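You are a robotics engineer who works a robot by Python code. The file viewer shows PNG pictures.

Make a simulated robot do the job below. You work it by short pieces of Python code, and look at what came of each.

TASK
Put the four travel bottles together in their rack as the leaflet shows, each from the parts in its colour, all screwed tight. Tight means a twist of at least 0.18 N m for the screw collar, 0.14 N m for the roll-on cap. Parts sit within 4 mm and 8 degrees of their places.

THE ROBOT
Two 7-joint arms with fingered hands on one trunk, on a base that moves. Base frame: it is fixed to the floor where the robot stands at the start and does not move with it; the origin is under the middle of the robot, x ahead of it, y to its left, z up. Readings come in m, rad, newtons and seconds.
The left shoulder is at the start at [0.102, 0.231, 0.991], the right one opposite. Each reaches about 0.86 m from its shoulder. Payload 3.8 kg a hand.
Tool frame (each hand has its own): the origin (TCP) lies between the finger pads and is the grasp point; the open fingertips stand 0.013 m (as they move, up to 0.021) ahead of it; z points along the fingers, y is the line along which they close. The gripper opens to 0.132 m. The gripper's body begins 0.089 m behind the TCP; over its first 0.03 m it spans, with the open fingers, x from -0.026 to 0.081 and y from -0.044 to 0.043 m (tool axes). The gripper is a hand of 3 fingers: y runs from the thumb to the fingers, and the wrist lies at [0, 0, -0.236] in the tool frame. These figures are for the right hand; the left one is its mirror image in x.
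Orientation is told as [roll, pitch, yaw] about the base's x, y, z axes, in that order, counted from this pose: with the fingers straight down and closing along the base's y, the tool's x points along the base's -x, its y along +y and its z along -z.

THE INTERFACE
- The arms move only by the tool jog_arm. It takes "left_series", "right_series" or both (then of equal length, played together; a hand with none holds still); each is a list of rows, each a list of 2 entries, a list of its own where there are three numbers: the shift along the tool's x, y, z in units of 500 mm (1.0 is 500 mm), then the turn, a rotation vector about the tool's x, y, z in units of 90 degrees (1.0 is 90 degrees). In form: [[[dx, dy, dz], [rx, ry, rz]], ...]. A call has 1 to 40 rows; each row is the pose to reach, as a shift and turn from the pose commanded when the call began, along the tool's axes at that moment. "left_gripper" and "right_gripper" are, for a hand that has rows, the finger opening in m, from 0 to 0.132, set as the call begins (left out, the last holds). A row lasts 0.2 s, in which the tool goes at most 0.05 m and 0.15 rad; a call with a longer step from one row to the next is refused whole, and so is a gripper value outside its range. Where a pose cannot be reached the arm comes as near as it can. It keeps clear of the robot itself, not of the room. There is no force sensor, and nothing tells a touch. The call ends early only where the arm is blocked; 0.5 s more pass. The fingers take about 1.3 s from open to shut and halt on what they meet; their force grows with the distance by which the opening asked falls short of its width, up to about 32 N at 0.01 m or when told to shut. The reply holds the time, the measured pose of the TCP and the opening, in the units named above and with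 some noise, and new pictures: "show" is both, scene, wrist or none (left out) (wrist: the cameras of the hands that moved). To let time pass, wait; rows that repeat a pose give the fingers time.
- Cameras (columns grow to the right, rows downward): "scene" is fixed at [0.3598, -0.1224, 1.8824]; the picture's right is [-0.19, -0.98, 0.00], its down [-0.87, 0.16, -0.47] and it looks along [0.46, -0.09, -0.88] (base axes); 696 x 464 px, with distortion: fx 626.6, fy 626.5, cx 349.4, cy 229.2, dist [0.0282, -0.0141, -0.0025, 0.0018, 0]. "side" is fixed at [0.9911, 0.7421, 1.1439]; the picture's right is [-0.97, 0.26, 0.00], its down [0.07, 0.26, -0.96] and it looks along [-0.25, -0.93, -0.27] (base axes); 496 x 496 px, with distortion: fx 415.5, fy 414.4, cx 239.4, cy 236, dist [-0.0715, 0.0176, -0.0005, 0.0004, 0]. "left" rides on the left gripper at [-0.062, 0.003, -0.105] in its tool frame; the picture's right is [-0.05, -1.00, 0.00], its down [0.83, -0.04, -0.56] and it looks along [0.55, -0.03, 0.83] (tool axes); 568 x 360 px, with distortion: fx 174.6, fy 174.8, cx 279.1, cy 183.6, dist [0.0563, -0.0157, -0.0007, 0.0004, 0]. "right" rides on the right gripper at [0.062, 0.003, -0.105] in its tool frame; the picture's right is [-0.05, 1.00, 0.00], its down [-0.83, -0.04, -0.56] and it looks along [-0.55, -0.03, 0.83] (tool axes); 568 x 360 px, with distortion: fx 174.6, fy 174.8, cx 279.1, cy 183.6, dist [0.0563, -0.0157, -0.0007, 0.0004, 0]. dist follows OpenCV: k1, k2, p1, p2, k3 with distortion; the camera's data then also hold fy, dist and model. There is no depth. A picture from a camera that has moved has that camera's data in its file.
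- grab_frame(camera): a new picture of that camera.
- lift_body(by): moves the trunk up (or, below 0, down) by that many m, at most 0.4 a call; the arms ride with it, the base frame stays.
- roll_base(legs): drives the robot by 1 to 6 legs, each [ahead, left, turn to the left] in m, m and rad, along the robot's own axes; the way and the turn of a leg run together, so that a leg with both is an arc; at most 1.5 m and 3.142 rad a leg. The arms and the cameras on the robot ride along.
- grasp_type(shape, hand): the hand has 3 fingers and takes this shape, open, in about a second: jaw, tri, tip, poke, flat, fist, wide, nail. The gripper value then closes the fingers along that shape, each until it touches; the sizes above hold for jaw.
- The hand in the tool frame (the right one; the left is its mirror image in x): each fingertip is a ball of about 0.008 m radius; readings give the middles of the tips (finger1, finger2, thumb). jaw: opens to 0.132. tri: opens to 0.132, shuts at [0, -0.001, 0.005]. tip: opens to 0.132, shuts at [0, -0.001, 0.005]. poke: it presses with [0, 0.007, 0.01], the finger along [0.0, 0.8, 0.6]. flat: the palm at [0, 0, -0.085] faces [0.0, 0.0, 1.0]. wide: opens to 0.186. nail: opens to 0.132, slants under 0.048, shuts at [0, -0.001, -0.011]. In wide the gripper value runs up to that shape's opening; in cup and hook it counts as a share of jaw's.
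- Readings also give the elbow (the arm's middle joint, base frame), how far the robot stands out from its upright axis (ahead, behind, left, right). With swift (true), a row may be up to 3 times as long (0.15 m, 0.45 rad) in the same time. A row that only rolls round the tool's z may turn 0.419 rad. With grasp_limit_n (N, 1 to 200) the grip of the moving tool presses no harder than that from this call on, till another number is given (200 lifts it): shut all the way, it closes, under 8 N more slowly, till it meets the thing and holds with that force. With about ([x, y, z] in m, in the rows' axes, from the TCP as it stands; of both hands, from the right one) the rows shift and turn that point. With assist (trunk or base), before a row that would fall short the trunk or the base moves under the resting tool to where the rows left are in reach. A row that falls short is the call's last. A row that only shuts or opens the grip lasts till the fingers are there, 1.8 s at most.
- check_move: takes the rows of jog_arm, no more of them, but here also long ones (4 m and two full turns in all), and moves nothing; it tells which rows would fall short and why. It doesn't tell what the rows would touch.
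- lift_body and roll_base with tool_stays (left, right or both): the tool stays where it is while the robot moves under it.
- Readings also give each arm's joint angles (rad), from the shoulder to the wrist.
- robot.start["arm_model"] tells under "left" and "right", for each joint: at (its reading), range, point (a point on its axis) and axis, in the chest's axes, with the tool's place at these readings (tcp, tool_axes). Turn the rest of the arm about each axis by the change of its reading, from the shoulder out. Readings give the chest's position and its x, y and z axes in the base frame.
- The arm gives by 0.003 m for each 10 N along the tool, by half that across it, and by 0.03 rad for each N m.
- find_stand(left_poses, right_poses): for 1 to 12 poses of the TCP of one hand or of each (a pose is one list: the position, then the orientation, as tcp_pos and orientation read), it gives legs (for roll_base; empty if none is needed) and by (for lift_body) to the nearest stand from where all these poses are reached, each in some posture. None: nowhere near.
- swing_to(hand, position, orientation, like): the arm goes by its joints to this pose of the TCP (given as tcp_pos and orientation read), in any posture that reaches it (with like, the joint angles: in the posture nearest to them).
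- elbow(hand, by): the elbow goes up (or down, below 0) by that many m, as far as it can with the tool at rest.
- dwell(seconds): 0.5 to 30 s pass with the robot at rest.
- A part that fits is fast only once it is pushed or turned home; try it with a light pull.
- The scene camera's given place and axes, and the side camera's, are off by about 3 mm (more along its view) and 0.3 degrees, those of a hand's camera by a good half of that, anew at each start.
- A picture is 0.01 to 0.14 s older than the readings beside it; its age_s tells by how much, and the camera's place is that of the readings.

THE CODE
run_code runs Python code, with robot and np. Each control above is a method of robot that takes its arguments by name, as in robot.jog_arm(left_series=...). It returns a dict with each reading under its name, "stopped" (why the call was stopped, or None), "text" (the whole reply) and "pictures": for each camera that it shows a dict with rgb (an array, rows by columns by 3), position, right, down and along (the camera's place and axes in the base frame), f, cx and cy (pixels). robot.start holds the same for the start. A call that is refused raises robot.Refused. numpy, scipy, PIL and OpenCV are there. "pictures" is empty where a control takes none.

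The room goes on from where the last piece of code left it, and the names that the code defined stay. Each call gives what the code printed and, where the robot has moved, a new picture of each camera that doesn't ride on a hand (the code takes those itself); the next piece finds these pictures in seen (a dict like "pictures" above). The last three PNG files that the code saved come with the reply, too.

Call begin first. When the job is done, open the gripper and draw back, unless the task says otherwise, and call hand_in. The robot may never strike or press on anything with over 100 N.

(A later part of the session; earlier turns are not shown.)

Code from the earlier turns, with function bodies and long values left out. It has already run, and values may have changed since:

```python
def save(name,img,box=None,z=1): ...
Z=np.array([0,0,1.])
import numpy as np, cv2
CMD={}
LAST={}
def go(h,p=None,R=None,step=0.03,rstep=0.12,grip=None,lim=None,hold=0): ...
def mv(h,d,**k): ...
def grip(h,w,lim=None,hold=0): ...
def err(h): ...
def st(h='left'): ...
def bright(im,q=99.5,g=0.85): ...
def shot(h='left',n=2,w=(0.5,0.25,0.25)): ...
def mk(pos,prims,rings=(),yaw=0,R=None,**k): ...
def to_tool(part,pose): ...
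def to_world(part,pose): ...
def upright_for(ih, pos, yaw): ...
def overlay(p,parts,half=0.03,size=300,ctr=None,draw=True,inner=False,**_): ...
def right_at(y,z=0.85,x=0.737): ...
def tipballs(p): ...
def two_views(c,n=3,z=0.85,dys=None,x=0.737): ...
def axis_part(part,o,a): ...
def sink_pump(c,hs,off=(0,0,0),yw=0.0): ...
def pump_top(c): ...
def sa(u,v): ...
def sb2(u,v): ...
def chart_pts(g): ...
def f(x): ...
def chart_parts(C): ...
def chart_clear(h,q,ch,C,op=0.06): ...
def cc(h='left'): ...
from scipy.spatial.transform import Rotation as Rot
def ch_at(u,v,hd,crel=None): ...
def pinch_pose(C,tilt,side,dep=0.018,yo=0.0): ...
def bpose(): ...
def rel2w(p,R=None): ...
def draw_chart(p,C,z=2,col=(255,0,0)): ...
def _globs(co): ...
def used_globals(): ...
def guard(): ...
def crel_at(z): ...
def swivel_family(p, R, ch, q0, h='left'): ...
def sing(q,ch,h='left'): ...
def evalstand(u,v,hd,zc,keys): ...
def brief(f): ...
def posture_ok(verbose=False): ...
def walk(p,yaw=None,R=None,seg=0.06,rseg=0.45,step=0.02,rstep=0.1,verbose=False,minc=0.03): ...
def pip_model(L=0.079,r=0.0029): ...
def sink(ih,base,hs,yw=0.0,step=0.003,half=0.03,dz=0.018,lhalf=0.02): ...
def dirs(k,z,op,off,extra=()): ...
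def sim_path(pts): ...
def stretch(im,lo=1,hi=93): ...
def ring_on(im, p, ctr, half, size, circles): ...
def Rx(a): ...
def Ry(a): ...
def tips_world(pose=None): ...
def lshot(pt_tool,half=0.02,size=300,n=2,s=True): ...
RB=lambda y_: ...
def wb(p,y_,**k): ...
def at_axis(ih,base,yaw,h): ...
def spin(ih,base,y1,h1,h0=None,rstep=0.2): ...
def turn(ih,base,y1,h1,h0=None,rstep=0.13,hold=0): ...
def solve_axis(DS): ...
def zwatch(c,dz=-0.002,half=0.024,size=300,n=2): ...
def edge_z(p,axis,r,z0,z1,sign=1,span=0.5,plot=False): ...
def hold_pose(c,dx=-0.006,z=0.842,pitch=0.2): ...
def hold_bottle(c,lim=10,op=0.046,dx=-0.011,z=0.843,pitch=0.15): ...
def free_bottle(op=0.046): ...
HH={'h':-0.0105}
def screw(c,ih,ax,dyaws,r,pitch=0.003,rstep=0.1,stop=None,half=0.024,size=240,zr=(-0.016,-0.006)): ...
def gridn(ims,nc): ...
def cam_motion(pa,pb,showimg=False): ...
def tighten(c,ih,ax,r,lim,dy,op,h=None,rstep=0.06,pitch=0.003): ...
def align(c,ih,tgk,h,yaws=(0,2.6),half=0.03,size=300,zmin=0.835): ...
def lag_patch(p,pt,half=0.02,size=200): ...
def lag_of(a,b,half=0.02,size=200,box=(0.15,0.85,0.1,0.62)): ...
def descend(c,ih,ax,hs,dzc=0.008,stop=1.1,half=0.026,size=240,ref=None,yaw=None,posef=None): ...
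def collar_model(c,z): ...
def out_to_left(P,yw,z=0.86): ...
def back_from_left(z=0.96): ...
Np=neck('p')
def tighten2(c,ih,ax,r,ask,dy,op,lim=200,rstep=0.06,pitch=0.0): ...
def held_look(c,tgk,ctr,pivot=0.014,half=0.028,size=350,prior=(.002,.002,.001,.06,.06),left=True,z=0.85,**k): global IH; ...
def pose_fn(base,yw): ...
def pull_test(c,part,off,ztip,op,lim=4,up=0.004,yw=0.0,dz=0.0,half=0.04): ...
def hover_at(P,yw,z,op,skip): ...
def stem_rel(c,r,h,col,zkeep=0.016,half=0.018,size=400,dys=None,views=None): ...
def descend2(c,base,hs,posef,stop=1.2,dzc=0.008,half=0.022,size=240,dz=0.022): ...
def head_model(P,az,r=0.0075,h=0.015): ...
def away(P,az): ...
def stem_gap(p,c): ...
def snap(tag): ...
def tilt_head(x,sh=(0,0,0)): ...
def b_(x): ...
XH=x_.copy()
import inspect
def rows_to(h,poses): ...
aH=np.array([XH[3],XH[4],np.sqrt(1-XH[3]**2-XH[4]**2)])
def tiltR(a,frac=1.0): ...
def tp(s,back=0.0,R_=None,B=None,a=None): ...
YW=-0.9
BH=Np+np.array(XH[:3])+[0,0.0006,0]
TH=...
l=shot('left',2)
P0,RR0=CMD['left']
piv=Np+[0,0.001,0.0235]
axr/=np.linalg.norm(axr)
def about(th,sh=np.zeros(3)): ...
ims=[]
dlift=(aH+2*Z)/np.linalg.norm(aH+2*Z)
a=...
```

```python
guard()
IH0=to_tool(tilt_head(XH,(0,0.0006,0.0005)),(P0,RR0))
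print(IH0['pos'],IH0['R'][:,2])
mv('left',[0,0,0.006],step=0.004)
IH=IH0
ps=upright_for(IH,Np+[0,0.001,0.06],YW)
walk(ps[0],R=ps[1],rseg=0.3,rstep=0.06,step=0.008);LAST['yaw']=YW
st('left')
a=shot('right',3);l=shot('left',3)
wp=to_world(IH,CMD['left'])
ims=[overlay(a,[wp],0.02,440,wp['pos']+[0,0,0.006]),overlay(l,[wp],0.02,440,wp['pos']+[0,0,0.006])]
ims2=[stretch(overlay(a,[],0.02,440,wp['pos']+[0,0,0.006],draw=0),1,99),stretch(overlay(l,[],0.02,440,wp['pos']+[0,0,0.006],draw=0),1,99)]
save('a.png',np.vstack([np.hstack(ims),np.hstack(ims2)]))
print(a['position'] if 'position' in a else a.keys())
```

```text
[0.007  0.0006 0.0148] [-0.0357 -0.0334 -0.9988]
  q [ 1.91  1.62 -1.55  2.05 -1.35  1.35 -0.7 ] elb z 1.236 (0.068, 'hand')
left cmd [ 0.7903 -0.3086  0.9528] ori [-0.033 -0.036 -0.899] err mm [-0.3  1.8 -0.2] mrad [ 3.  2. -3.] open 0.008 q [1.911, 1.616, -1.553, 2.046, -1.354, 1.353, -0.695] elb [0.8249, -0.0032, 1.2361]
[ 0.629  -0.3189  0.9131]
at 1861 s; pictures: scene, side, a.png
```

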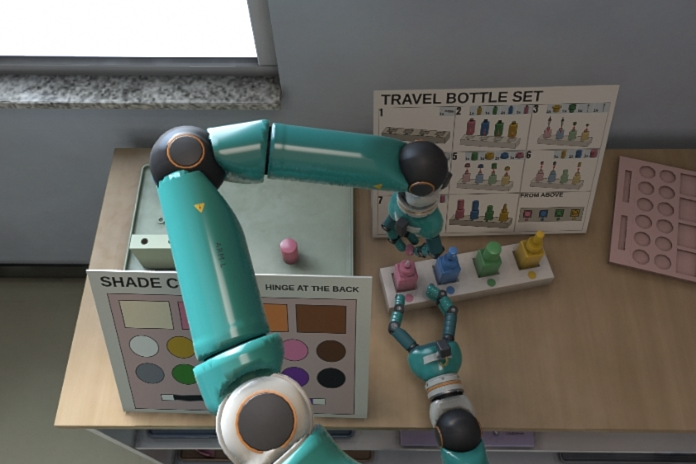

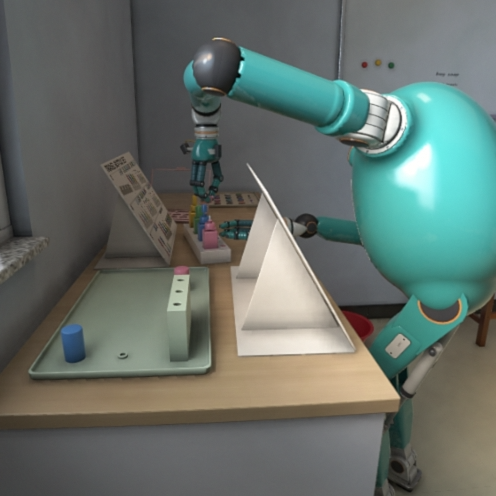

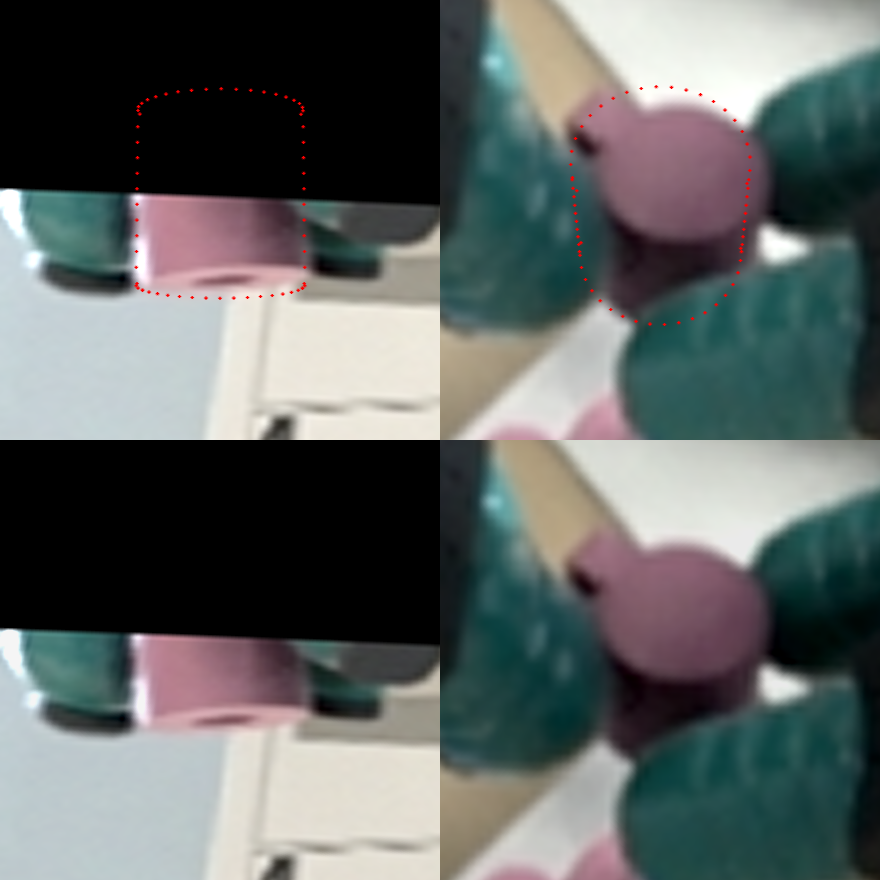

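```python
guard()
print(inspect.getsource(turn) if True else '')
def turn_up(base,y1,h,rstep=0.12):
    y0=LAST['yaw'];n=max(1,int(np.ceil(abs(y1-y0)/0.3)))
    for k in range(1,n+1):
        y_=y0+(y1-y0)*k/n;go('left',*upright_for(IH,np.array(base)+[0,0,h],y_),step=0.006,rstep=rstep,hold=(k==n));LAST['yaw']=y_
    print(posture_ok(),err('left')[0].round(1))
BASE=Np+[0,0.001,0]
VV={}
for y_ in (-0.9,-0.4,0.67):
    turn_up(BASE,y_,0.033)
    VV[y_]=(shot('right',3),shot('left',2))
ims=[];ims2=[]
for y_,(a,l) in VV.items():
    wp=to_world(IH,l['pose']);c_=Np+[0,0,0.034]
    ims.append(overlay(a,[wp],0.02,440,c_));ims2.append(stretch(overlay(a,[],0.02,440,c_,draw=0),1,99))
save('a.png',np.vstack([np.hstack(ims),np.hstack(ims2)]))
```

```text
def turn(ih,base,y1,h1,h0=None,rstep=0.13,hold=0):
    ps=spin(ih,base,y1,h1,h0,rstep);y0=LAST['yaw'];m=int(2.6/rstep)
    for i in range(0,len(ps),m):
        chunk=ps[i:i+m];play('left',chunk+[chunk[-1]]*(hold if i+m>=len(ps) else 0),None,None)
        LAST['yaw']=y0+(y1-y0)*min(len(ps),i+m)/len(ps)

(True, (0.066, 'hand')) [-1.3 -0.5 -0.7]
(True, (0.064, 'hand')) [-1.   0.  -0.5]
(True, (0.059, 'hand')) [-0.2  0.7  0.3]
at 1868 s; pictures: scene, side, a.png
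```

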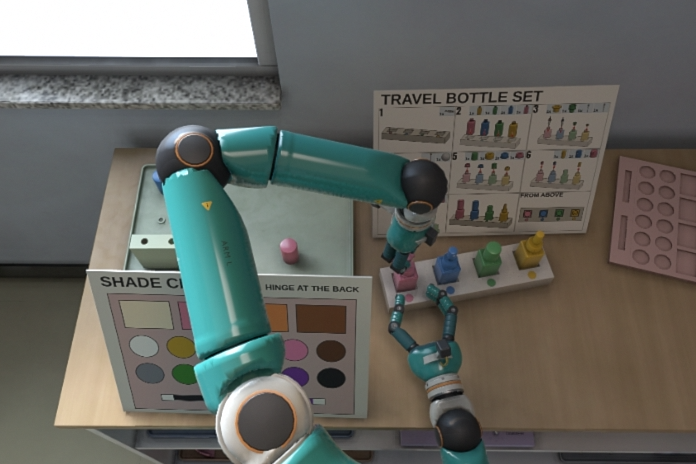

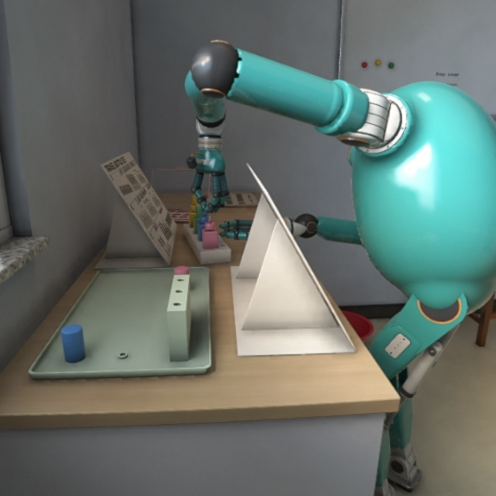

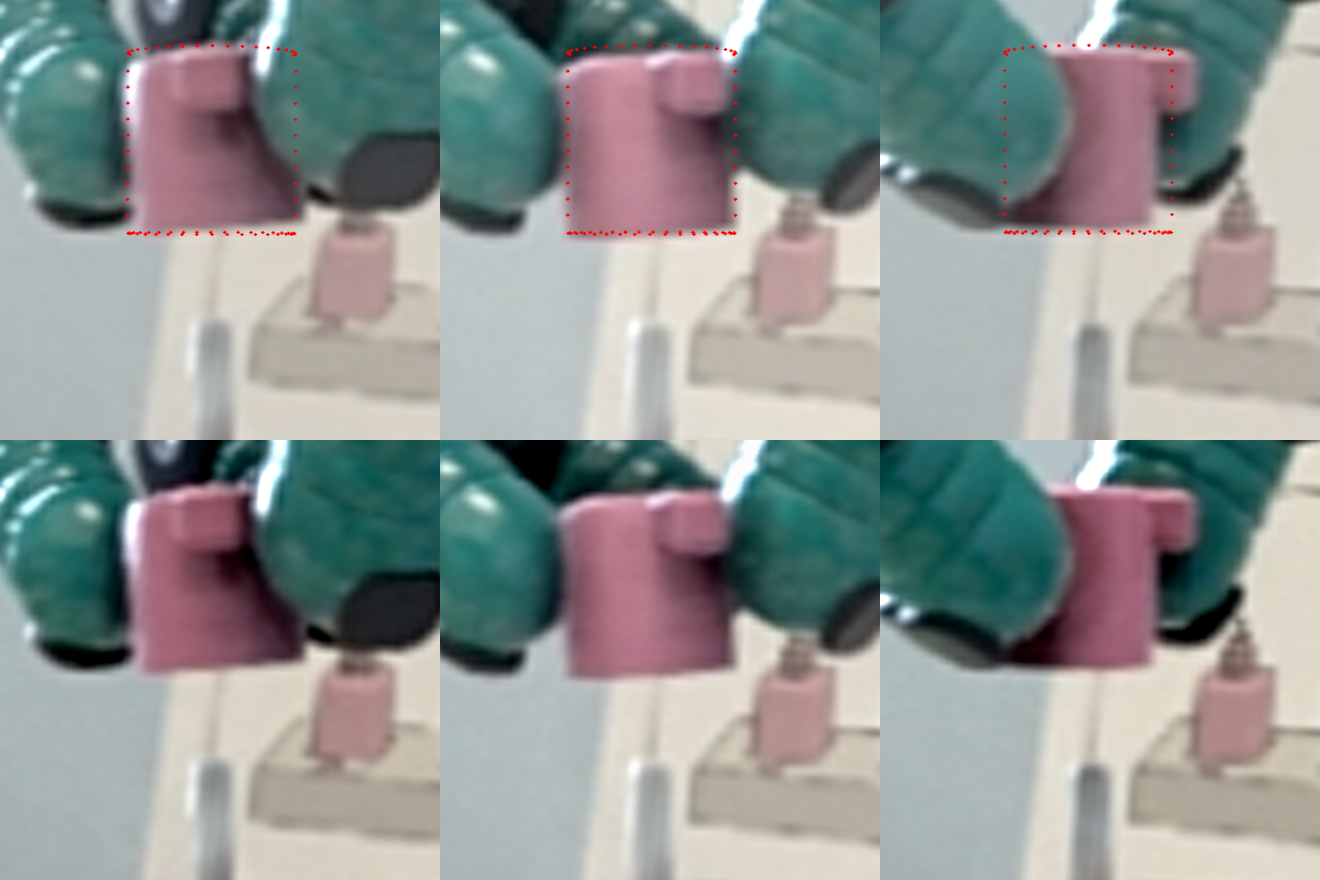

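```python
guard()
ps=upright_for(IH,BASE+[0,0,0.033],-0.9)
wp=to_world(IH,ps)
a_=np.array([np.sin(np.radians(-1.0)),np.sin(np.radians(5.2)),1.0])
wp2=axis_part(head_model([0,0,0],0,0.0076,0.0158),wp['pos']+[0.0012,-0.0008,0.0005],a_)
IH=to_tool(wp2,ps);print(IH['pos'],IH['R'][:,2])
turn_up(BASE,-0.97,0.030)
def hviews(dys=(-0.008,-0.07,-0.14,),half=0.016,size=400,dz=0.031,n=3,z=0.85):
    V_=two_views('p',n=n,dys=dys,z=z);V_=sorted(V_,key=lambda p:-p['pose'][0][1]);wp=to_world(IH,CMD['left']);c_=Np+[0,0,dz]
    ims=[overlay(p,[wp,mk(np.r_[BASE[:2],Np[2]+0.0135],[('cyl',0.0018,0,0.0108)],nl=10)],half,size,c_) for p in V_];ims2=[stretch(overlay(p,[],half,size,c_,draw=0),1,99) for p in V_]
    save('a.png',np.vstack([np.hstack(ims),np.hstack(ims2)]));print([np.degrees(np.arctan2(*(c_-p['position'])[1::-1])).round(1) for p in V_],err('left')[0].round(1))
    return V_
V3=hviews()
```

```text
[0.0056 0.001  0.0143] [ 0.0459  0.0091 -0.9989]
(True, (0.074, 'hand')) [ 0.2  0.5 -0.4]
[np.float64(5.4), np.float64(26.1), np.float64(43.0)] [ 0.3  0.6 -0.5]
at 1877 s; pictures: scene, side, a.png
```

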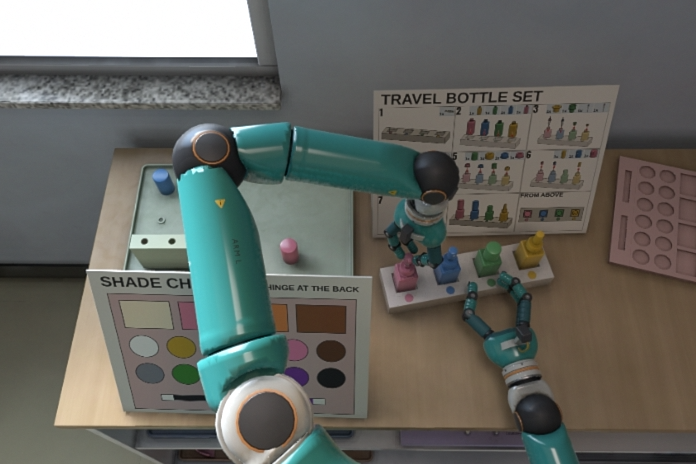

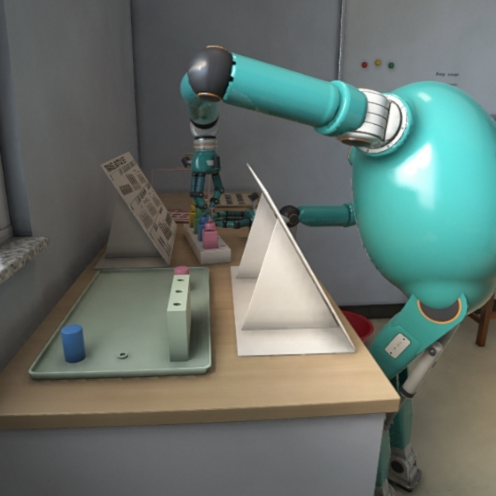

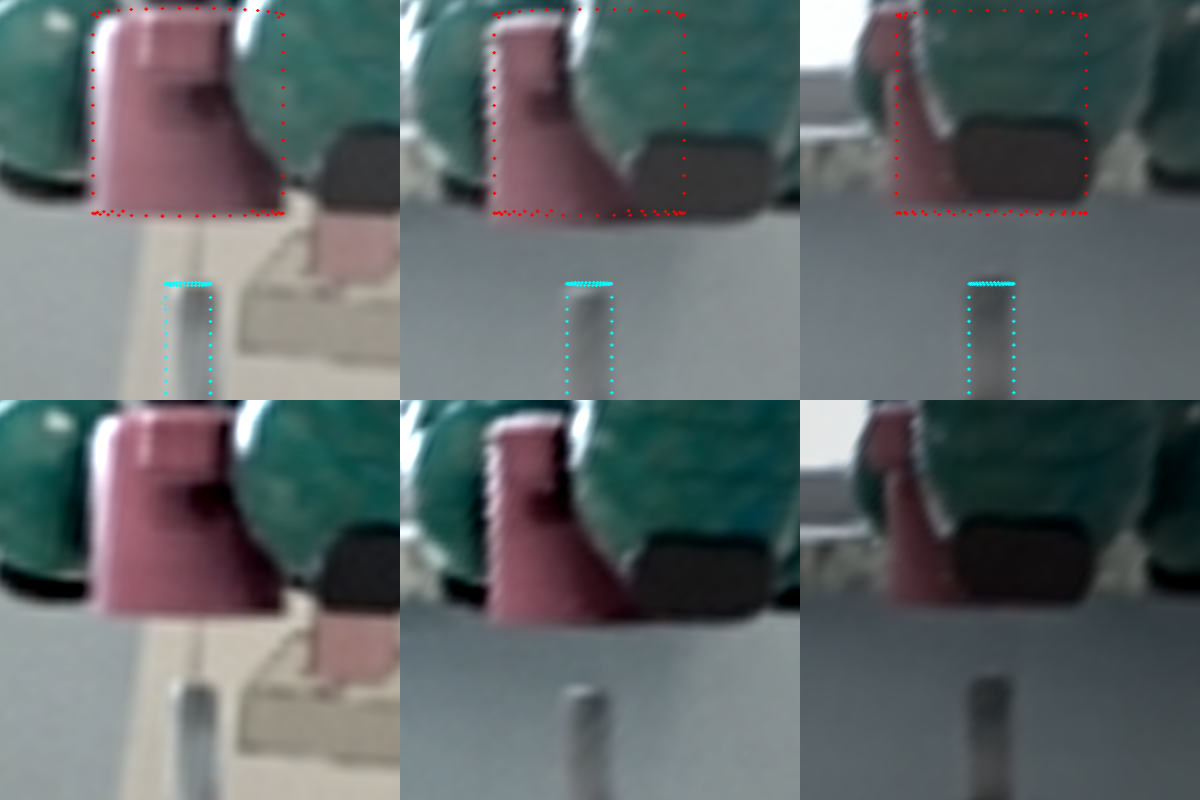

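```python
guard()
BASE=Np+[0,0.0005,0]
right_at(Np[1]-0.008)
pf=pose_fn(BASE,-0.97)
go('left',*pf(0.026),step=0.002,hold=1)
ims=descend2('p',BASE,[0.025,0.0235,0.0225,0.0215,0.0205,0.0195,0.0185],pf,stop=1.2,size=300,half=0.02,dz=0.024)
save('a.png',gridn(ims,4))
```

```text
h 25.0 lag [-0. -0.] 1.0 err [0.2 0.6 0.5] [[-11.9, 5.4, 3.8], [12.2, 14.4, 4.9], [0.2, -12.0, 3.9]]
h 23.5 lag [-0.02  0.93] 0.99 err [-0.5  0.5  1.1] [[-11.9, 5.4, 3.8], [12.2, 14.4, 4.9], [0.0, -12.0, 3.6]]
h 22.5 lag [-0.12  1.46] 0.99 err [-0.1  0.6  1.6] [[-11.9, 5.4, 3.8], [12.2, 14.4, 4.9], [0.0, -12.0, 3.6]]
at 1881 s; pictures: scene, side, a.png
```

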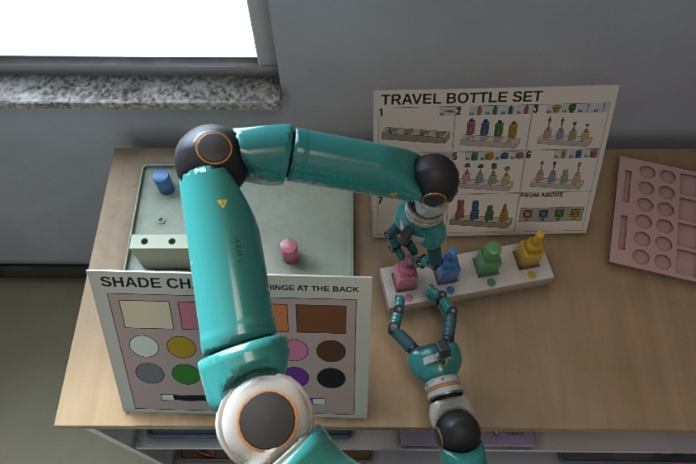

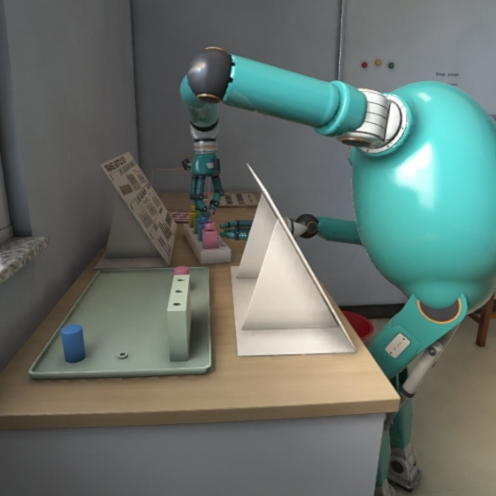

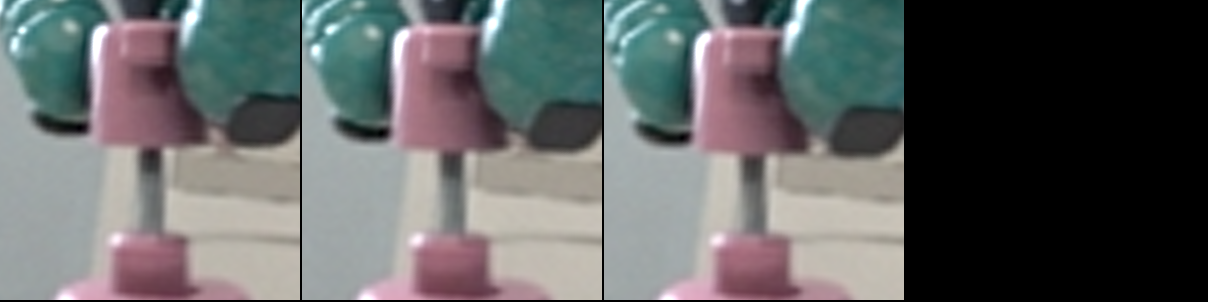

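```python
guard()
go('left',*pf(0.0245),step=0.001,hold=1)
V3=hviews(dys=(0.02,-0.05,-0.16),half=0.014,size=420,dz=0.022,n=4)
l=shot('left',3)
save('b.png',np.hstack([overlay(l,[to_world(IH,CMD['left']),mk(np.r_[BASE[:2],Np[2]+0.0135],[('cyl',0.0018,0,0.0108)],nl=10)],0.025,500,Np+[0,0,0.024]),stretch(overlay(l,[],0.025,500,Np+[0,0,0.024],draw=0),1,99)]))
```

```text
Traceback (most recent call last):
  File "code238", line 10, in hviews
    V_=two_views('p',n=n,dys=dys,z=z);V_=sorted(V_,key=lambda p:-p['pose'][0][1]);wp=to_world(IH,CMD['left']);c_=Np+[0,0,dz]
  File "code78", line 6, in two_views
    right_at(y,z,x);V_.append(oshot('right',n))
    ~~~~~~~~^^^^^^^
  File "code50", line 7, in right_at
    return careful([w],ROP,h='right',minh=0.006,step=0.035)
  File "code42", line 12, in careful
    if c[0]<minh: raise RuntimeError('hand not clear %s'%(c,))
                  ^^^^^^^^^^^^^^^^^^^^^^^^^^^^^^^^^^^^^^^^^^^^
RuntimeError: hand not clear (0.0029, 'chart')
at 1882 s; pictures: scene, side
```

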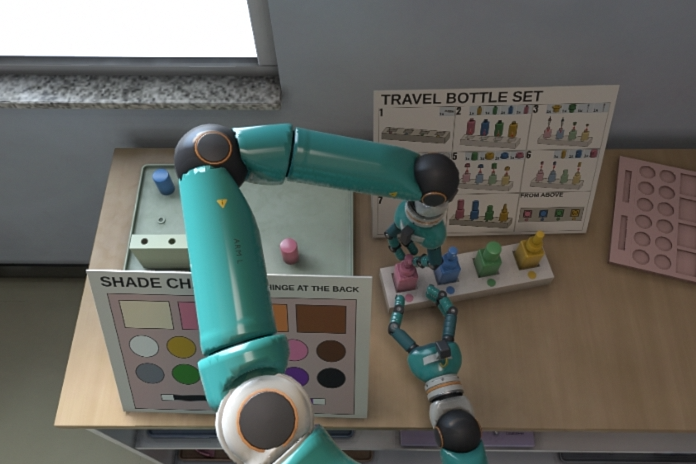

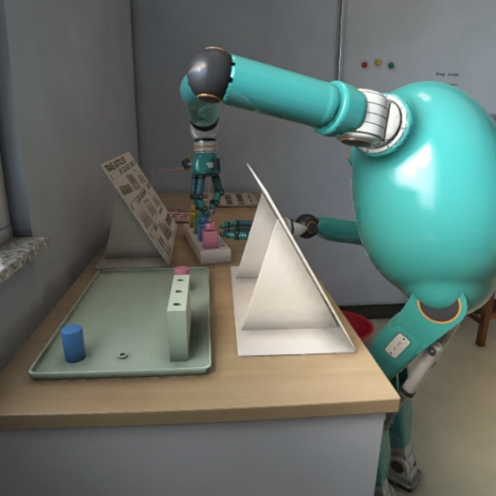

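```python
guard()
V3=hviews(dys=(-0.008,-0.06,-0.16),half=0.014,size=420,dz=0.022,n=4)
l=shot('left',3)
save('b.png',np.hstack([overlay(l,[to_world(IH,CMD['left']),mk(np.r_[BASE[:2],Np[2]+0.0135],[('cyl',0.0018,0,0.0108)],nl=10)],0.025,500,Np+[0,0,0.024]),stretch(overlay(l,[],0.025,500,Np+[0,0,0.024],draw=0),1,99)]))
```

```text
[np.float64(5.2), np.float64(23.0), np.float64(46.5)] [-1.   0.8 -0.5]
at 1884 s; pictures: scene, side, a.png, b.png
```

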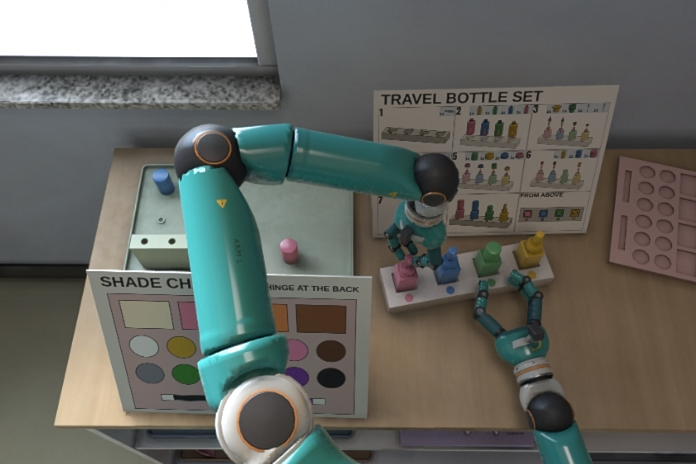

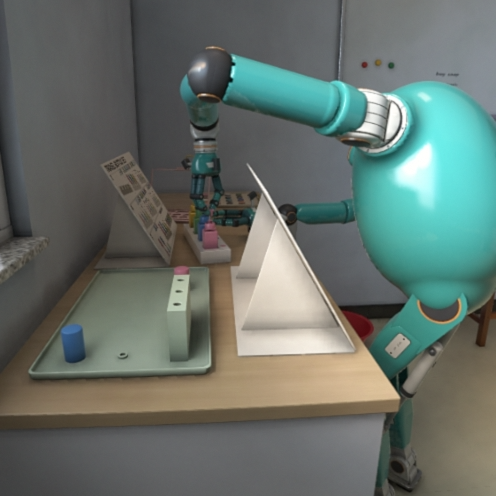

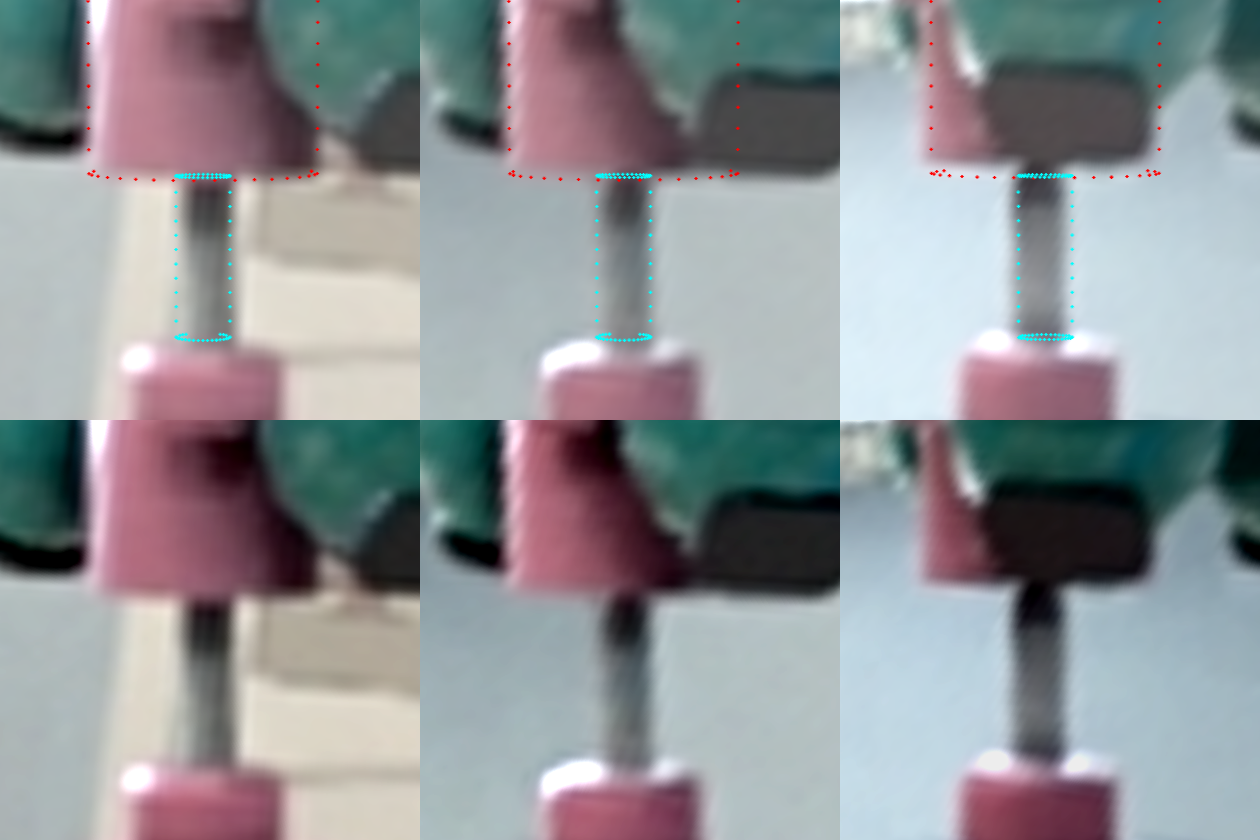

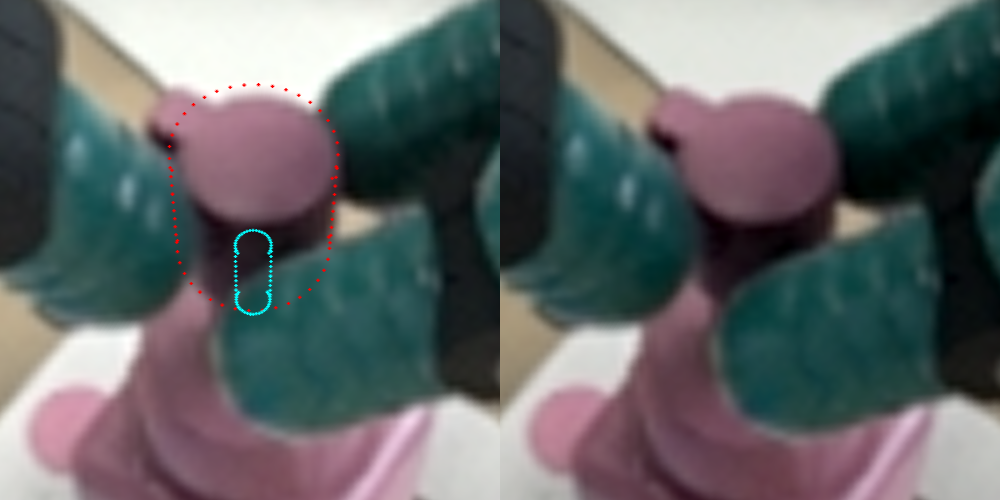

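```python
guard()
right_at(Np[1]-0.008)
go('left',*pf(0.026),step=0.001,hold=1)
a0=shot('right',2)
grip('left',0.0,lim=7,hold=3)
a1=shot('right',2);l=shot('left',2)
print(LAST['r']['left_opening'],LAST['r']['left_fingertips'])
c_=Np+[0,0,0.028]
save('a.png',np.hstack([overlay(a0,[to_world(IH,CMD['left'])],0.018,400,c_),overlay(a1,[to_world(IH,CMD['left'])],0.018,400,c_),overlay(l,[to_world(IH,CMD['left'])],0.02,400,c_)]))
```

```text
0.0073 [[-0.0122, 0.0027, 0.0041], [0.0122, 0.0144, 0.0049], [0.0, -0.012, 0.0036]]
at 1887 s; pictures: scene, side, a.png
```

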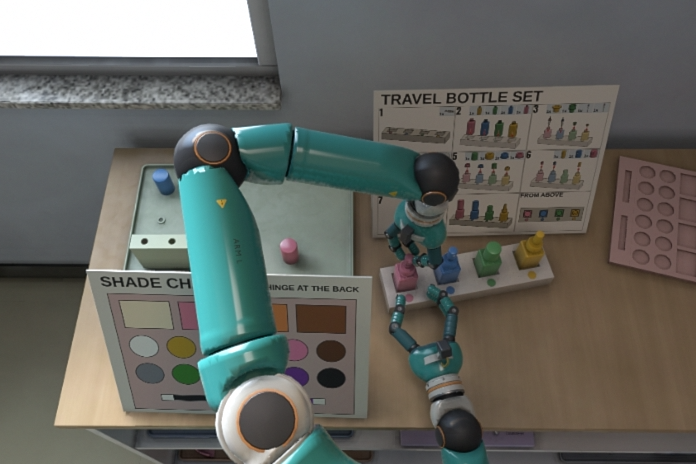

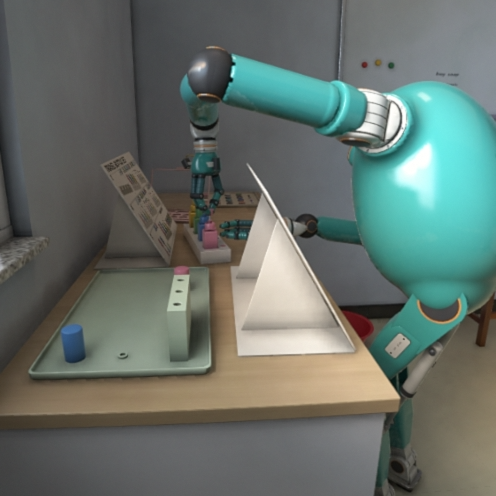

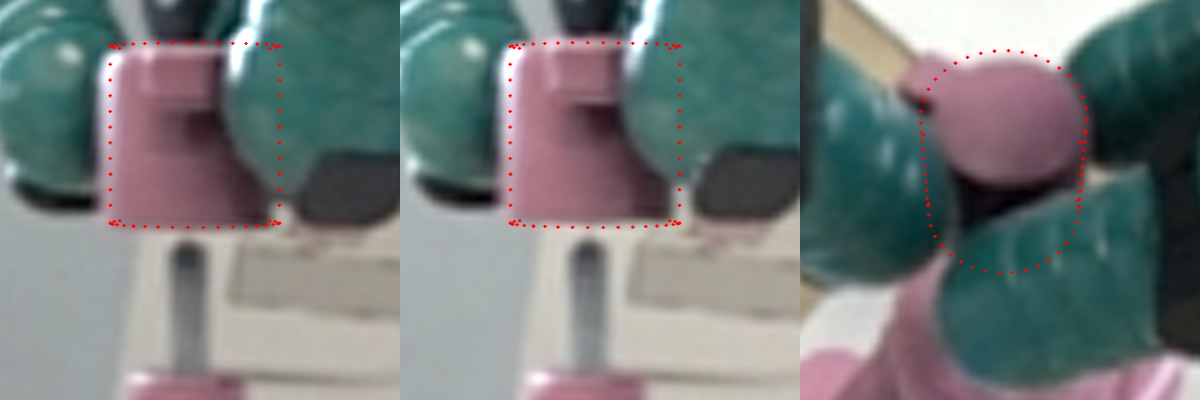

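```python
guard()
def hstep(h,off=(0,0),yw=-0.97,hold=1):
    go('left',*upright_for(IH,BASE+[off[0],off[1],h],yw),step=0.001,rstep=0.03,hold=hold);HH['h']=h
    p_=shot('right',2);e=err('left')[0]
    print('h %.1f'%(h*1000),'gap %.1f'%stem_gap(p_,'p'),'err',e.round(1),(np.array(LAST['r']['left_fingertips'])*1000).round(1).tolist())
    return overlay(p_,[],0.02,300,Np+[0,0,0.024],draw=0),e
ims=[]
for h in (0.0245,0.023,0.022,0.021,0.020):
    im,e=hstep(h);ims.append(im)
    if e[2]>2.6: break
save('a.png',gridn(ims,4))
```

```text
h 24.5 gap 24.9 err [-0.4 -0.4 -0.1] [[-12.2, 2.7, 4.1], [12.2, 14.4, 4.9], [0.0, -12.0, 3.6]]
h 23.0 gap 23.8 err [-1.3  0.7  1.4] [[-12.2, 2.7, 4.1], [12.2, 14.4, 4.9], [0.0, -12.0, 3.6]]
h 22.0 gap 23.5 err [-1.3  0.8  1.9] [[-12.2, 2.7, 4.1], [12.2, 14.4, 4.9], [0.0, -12.0, 3.6]]
h 21.0 gap 22.6 err [-0.5  0.9  1.5] [[-12.2, 2.7, 4.1], [12.2, 14.4, 4.9], [0.0, -12.0, 3.6]]
h 20.0 gap 22.4 err [-0.6  0.9  2. ] [[-12.2, 2.7, 4.1], [12.2, 14.4, 4.9], [0.0, -12.0, 3.6]]
at 1890 s; pictures: scene, side, a.png
```

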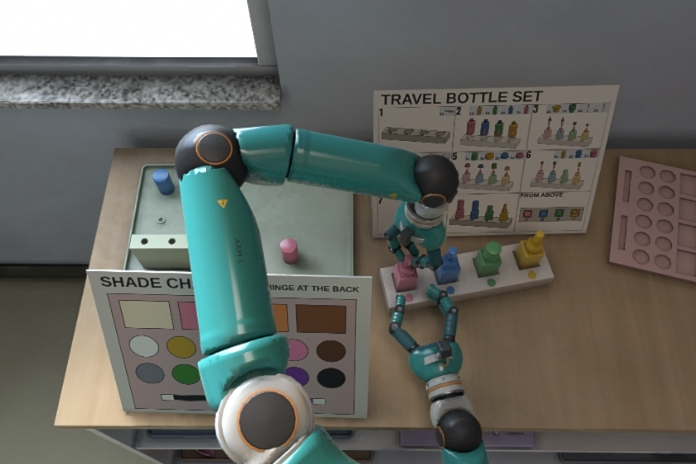

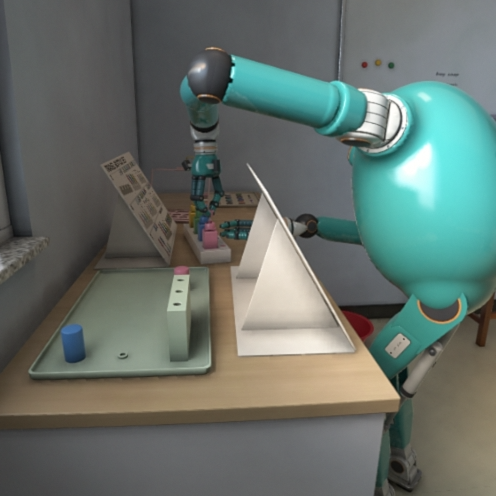

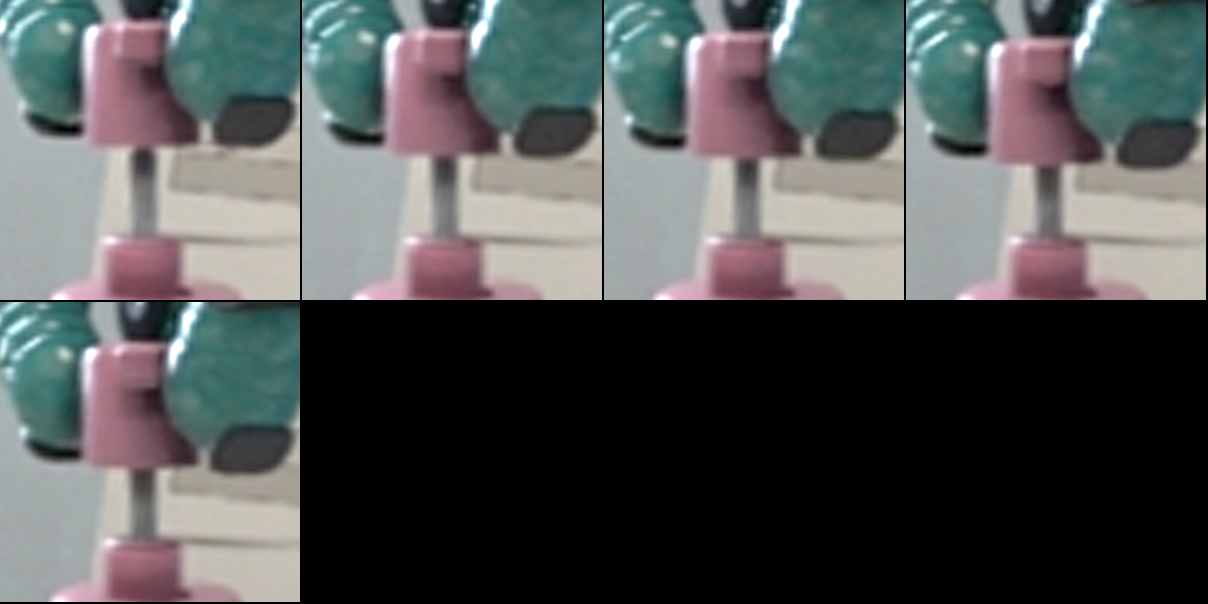

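```python
guard()
ims=[]
for h in (0.019,0.018,0.017,0.016,0.015,0.014,0.013):
    im,e=hstep(h);ims.append(im)
    if e[2]>3.5: break
save('a.png',gridn(ims,4))
```

```text
h 19.0 gap 22.2 err [-0.4 -0.   1.5] [[-12.2, 2.7, 4.1], [12.2, 14.4, 4.9], [0.2, -11.8, 2.6]]
h 18.0 gap 20.7 err [-0.6 -0.4  3. ] [[-12.2, 2.7, 4.1], [12.2, 12.7, 4.1], [-0.2, -11.5, 3.9]]
h 17.0 gap 20.7 err [-0.7 -0.6  3.6] [[-12.2, 2.7, 4.1], [12.2, 12.7, 4.1], [-0.2, -11.5, 3.9]]
at 1891 s; pictures: scene, side, a.png
```

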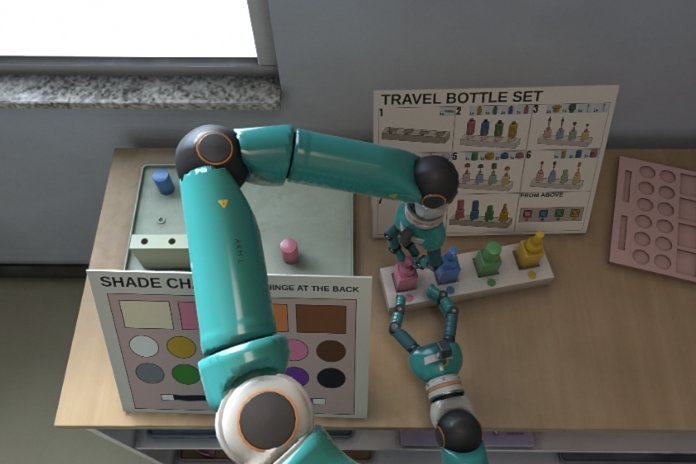

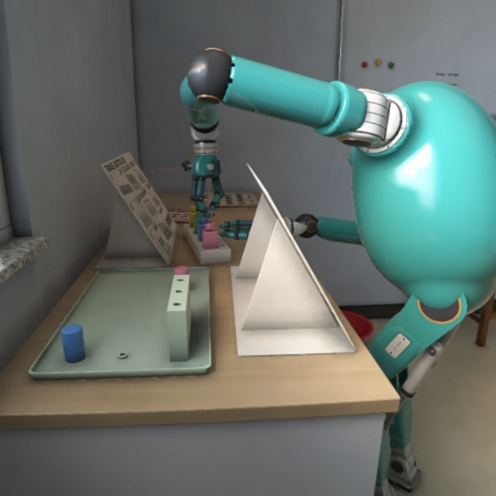

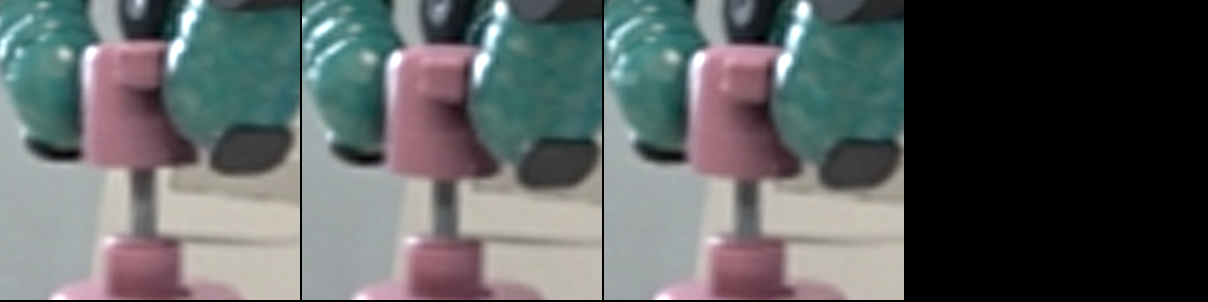

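```python
guard()
im,e=hstep(0.0195)
V3=hviews(dys=(-0.008,-0.06,-0.16),half=0.02,size=420,dz=0.026,n=3)
l=shot('left',3)
save('b.png',np.hstack([overlay(l,[to_world(IH,CMD['left'])],0.025,500,Np+[0,0,0.024]),stretch(overlay(l,[],0.025,500,Np+[0,0,0.024],draw=0),1,99)]))
save('c.png',bright(V3[-1]['rgb']) if 0 else V3[-1]['rgb'],z=2)
```

```text
h 19.5 gap 20.9 err [0.5 1.7 2.2] [[-12.2, 2.7, 4.1], [12.2, 12.7, 4.1], [-0.2, -11.5, 3.9]]
[np.float64(5.4), np.float64(22.8), np.float64(46.5)] [0.4 1.8 2.3]
at 1895 s; pictures: scene, side, a.png, b.png, c.png
```

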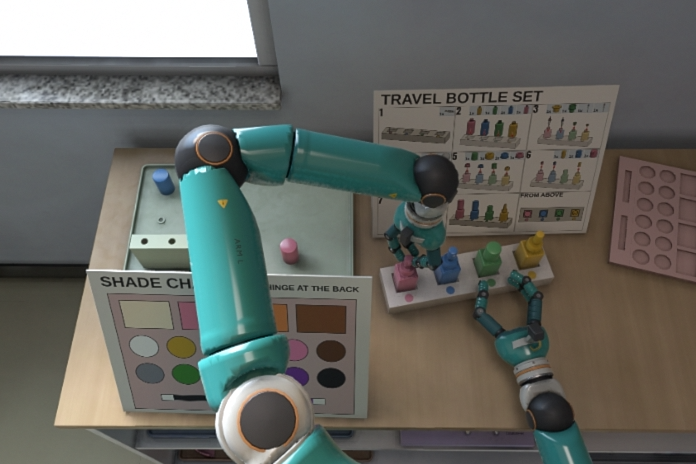

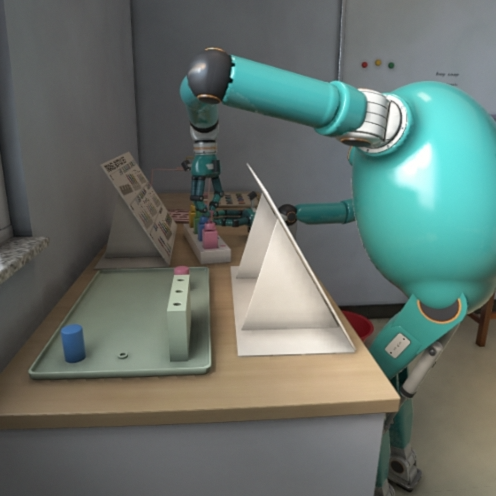

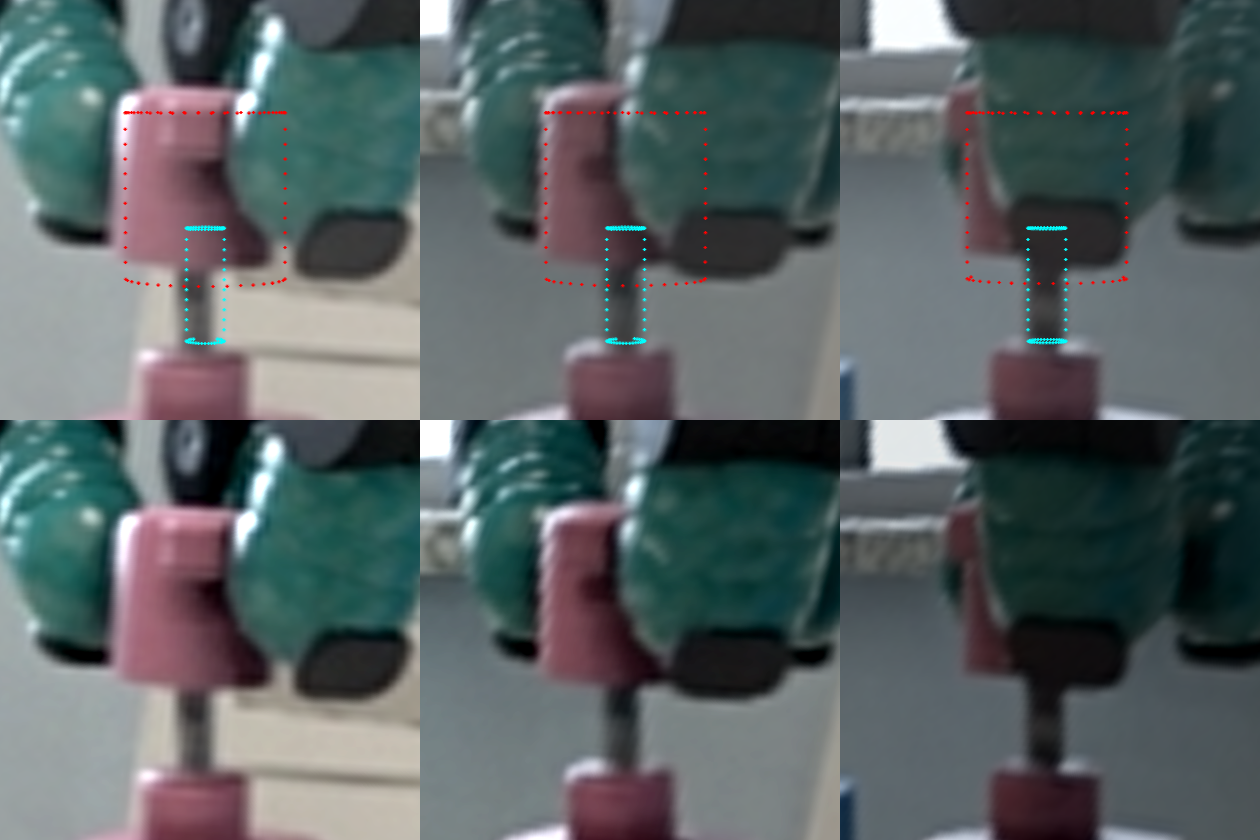

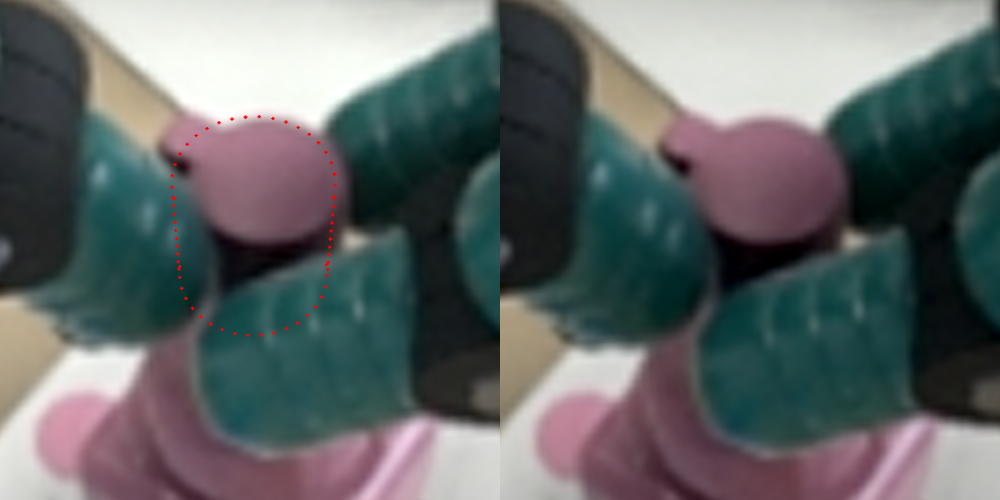

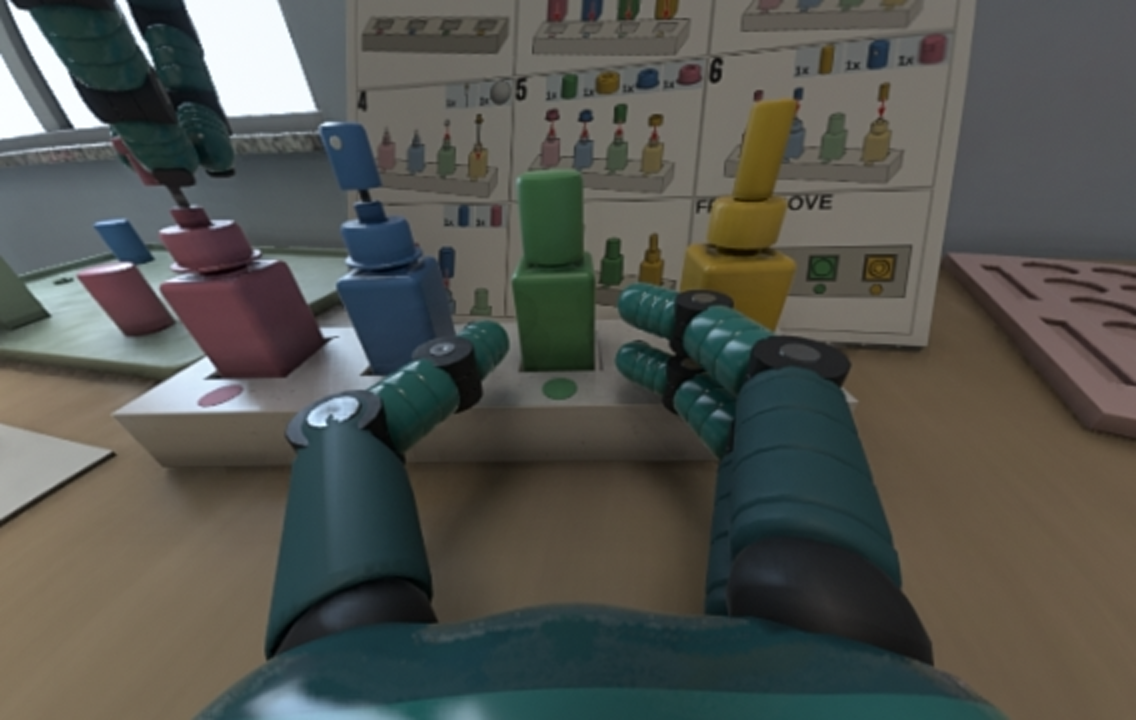

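```python
guard()
right_at(Np[1]-0.008)
ims=[]
seq=[(0.0195,(0.001,0.0003),-0.97),(0.018,(0.001,0.0003),-0.97),(0.018,(0.001,0.0003),-0.82),(0.018,(0.001,0.0003),-1.12),(0.018,(0.002,0.0003),-0.97),(0.018,(0.001,0.0015),-0.97),(0.018,(0.0,0.0003),-0.97),(0.018,(0.001,0.0003),-0.97)]
for h,o,y_ in seq:
    im,e=hstep(h,o,y_);ims.append(im)
save('a.png',gridn(ims,4))
```

```text
h 19.5 gap 21.3 err [-0.7  1.3  2.2] [[-12.2, 2.7, 4.1], [12.5, 13.7, 5.2], [0.4, -12.2, 3.4]]
h 18.0 gap 21.4 err [-0.5  1.2  3.3] [[-12.2, 2.7, 4.1], [12.5, 13.7, 5.2], [0.4, -12.2, 3.4]]
h 18.0 gap 21.1 err [0.9 0.8 2.6] [[-12.2, 2.7, 4.1], [12.5, 13.7, 5.2], [0.4, -12.2, 3.4]]
h 18.0 gap 20.9 err [0.  0.1 1.4] [[-12.2, 2.7, 4.1], [12.5, 13.7, 5.2], [0.4, -12.2, 3.4]]
h 18.0 gap 21.1 err [ 0.2 -0.5  1. ] [[-12.2, 2.7, 4.1], [12.5, 13.7, 5.2], [-0.1, -11.5, 3.9]]
h 18.0 gap 21.1 err [-0.8 -0.6  2.4] [[-12.2, 2.7, 4.1], [12.5, 13.7, 5.2], [-0.1, -11.5, 3.9]]
h 18.0 gap 20.7 err [0.  1.6 2.1] [[-12.2, 2.7, 4.1], [12.5, 13.7, 5.2], [-0.4, -11.7, 3.2]]
h 18.0 gap 20.7 err [-0.6 -0.4  0.5] [[-12.2, 2.7, 4.1], [12.5, 13.7, 5.2], [-0.6, -12.5, 4.0]]
at 1904 s; pictures: scene, side, a.png
```

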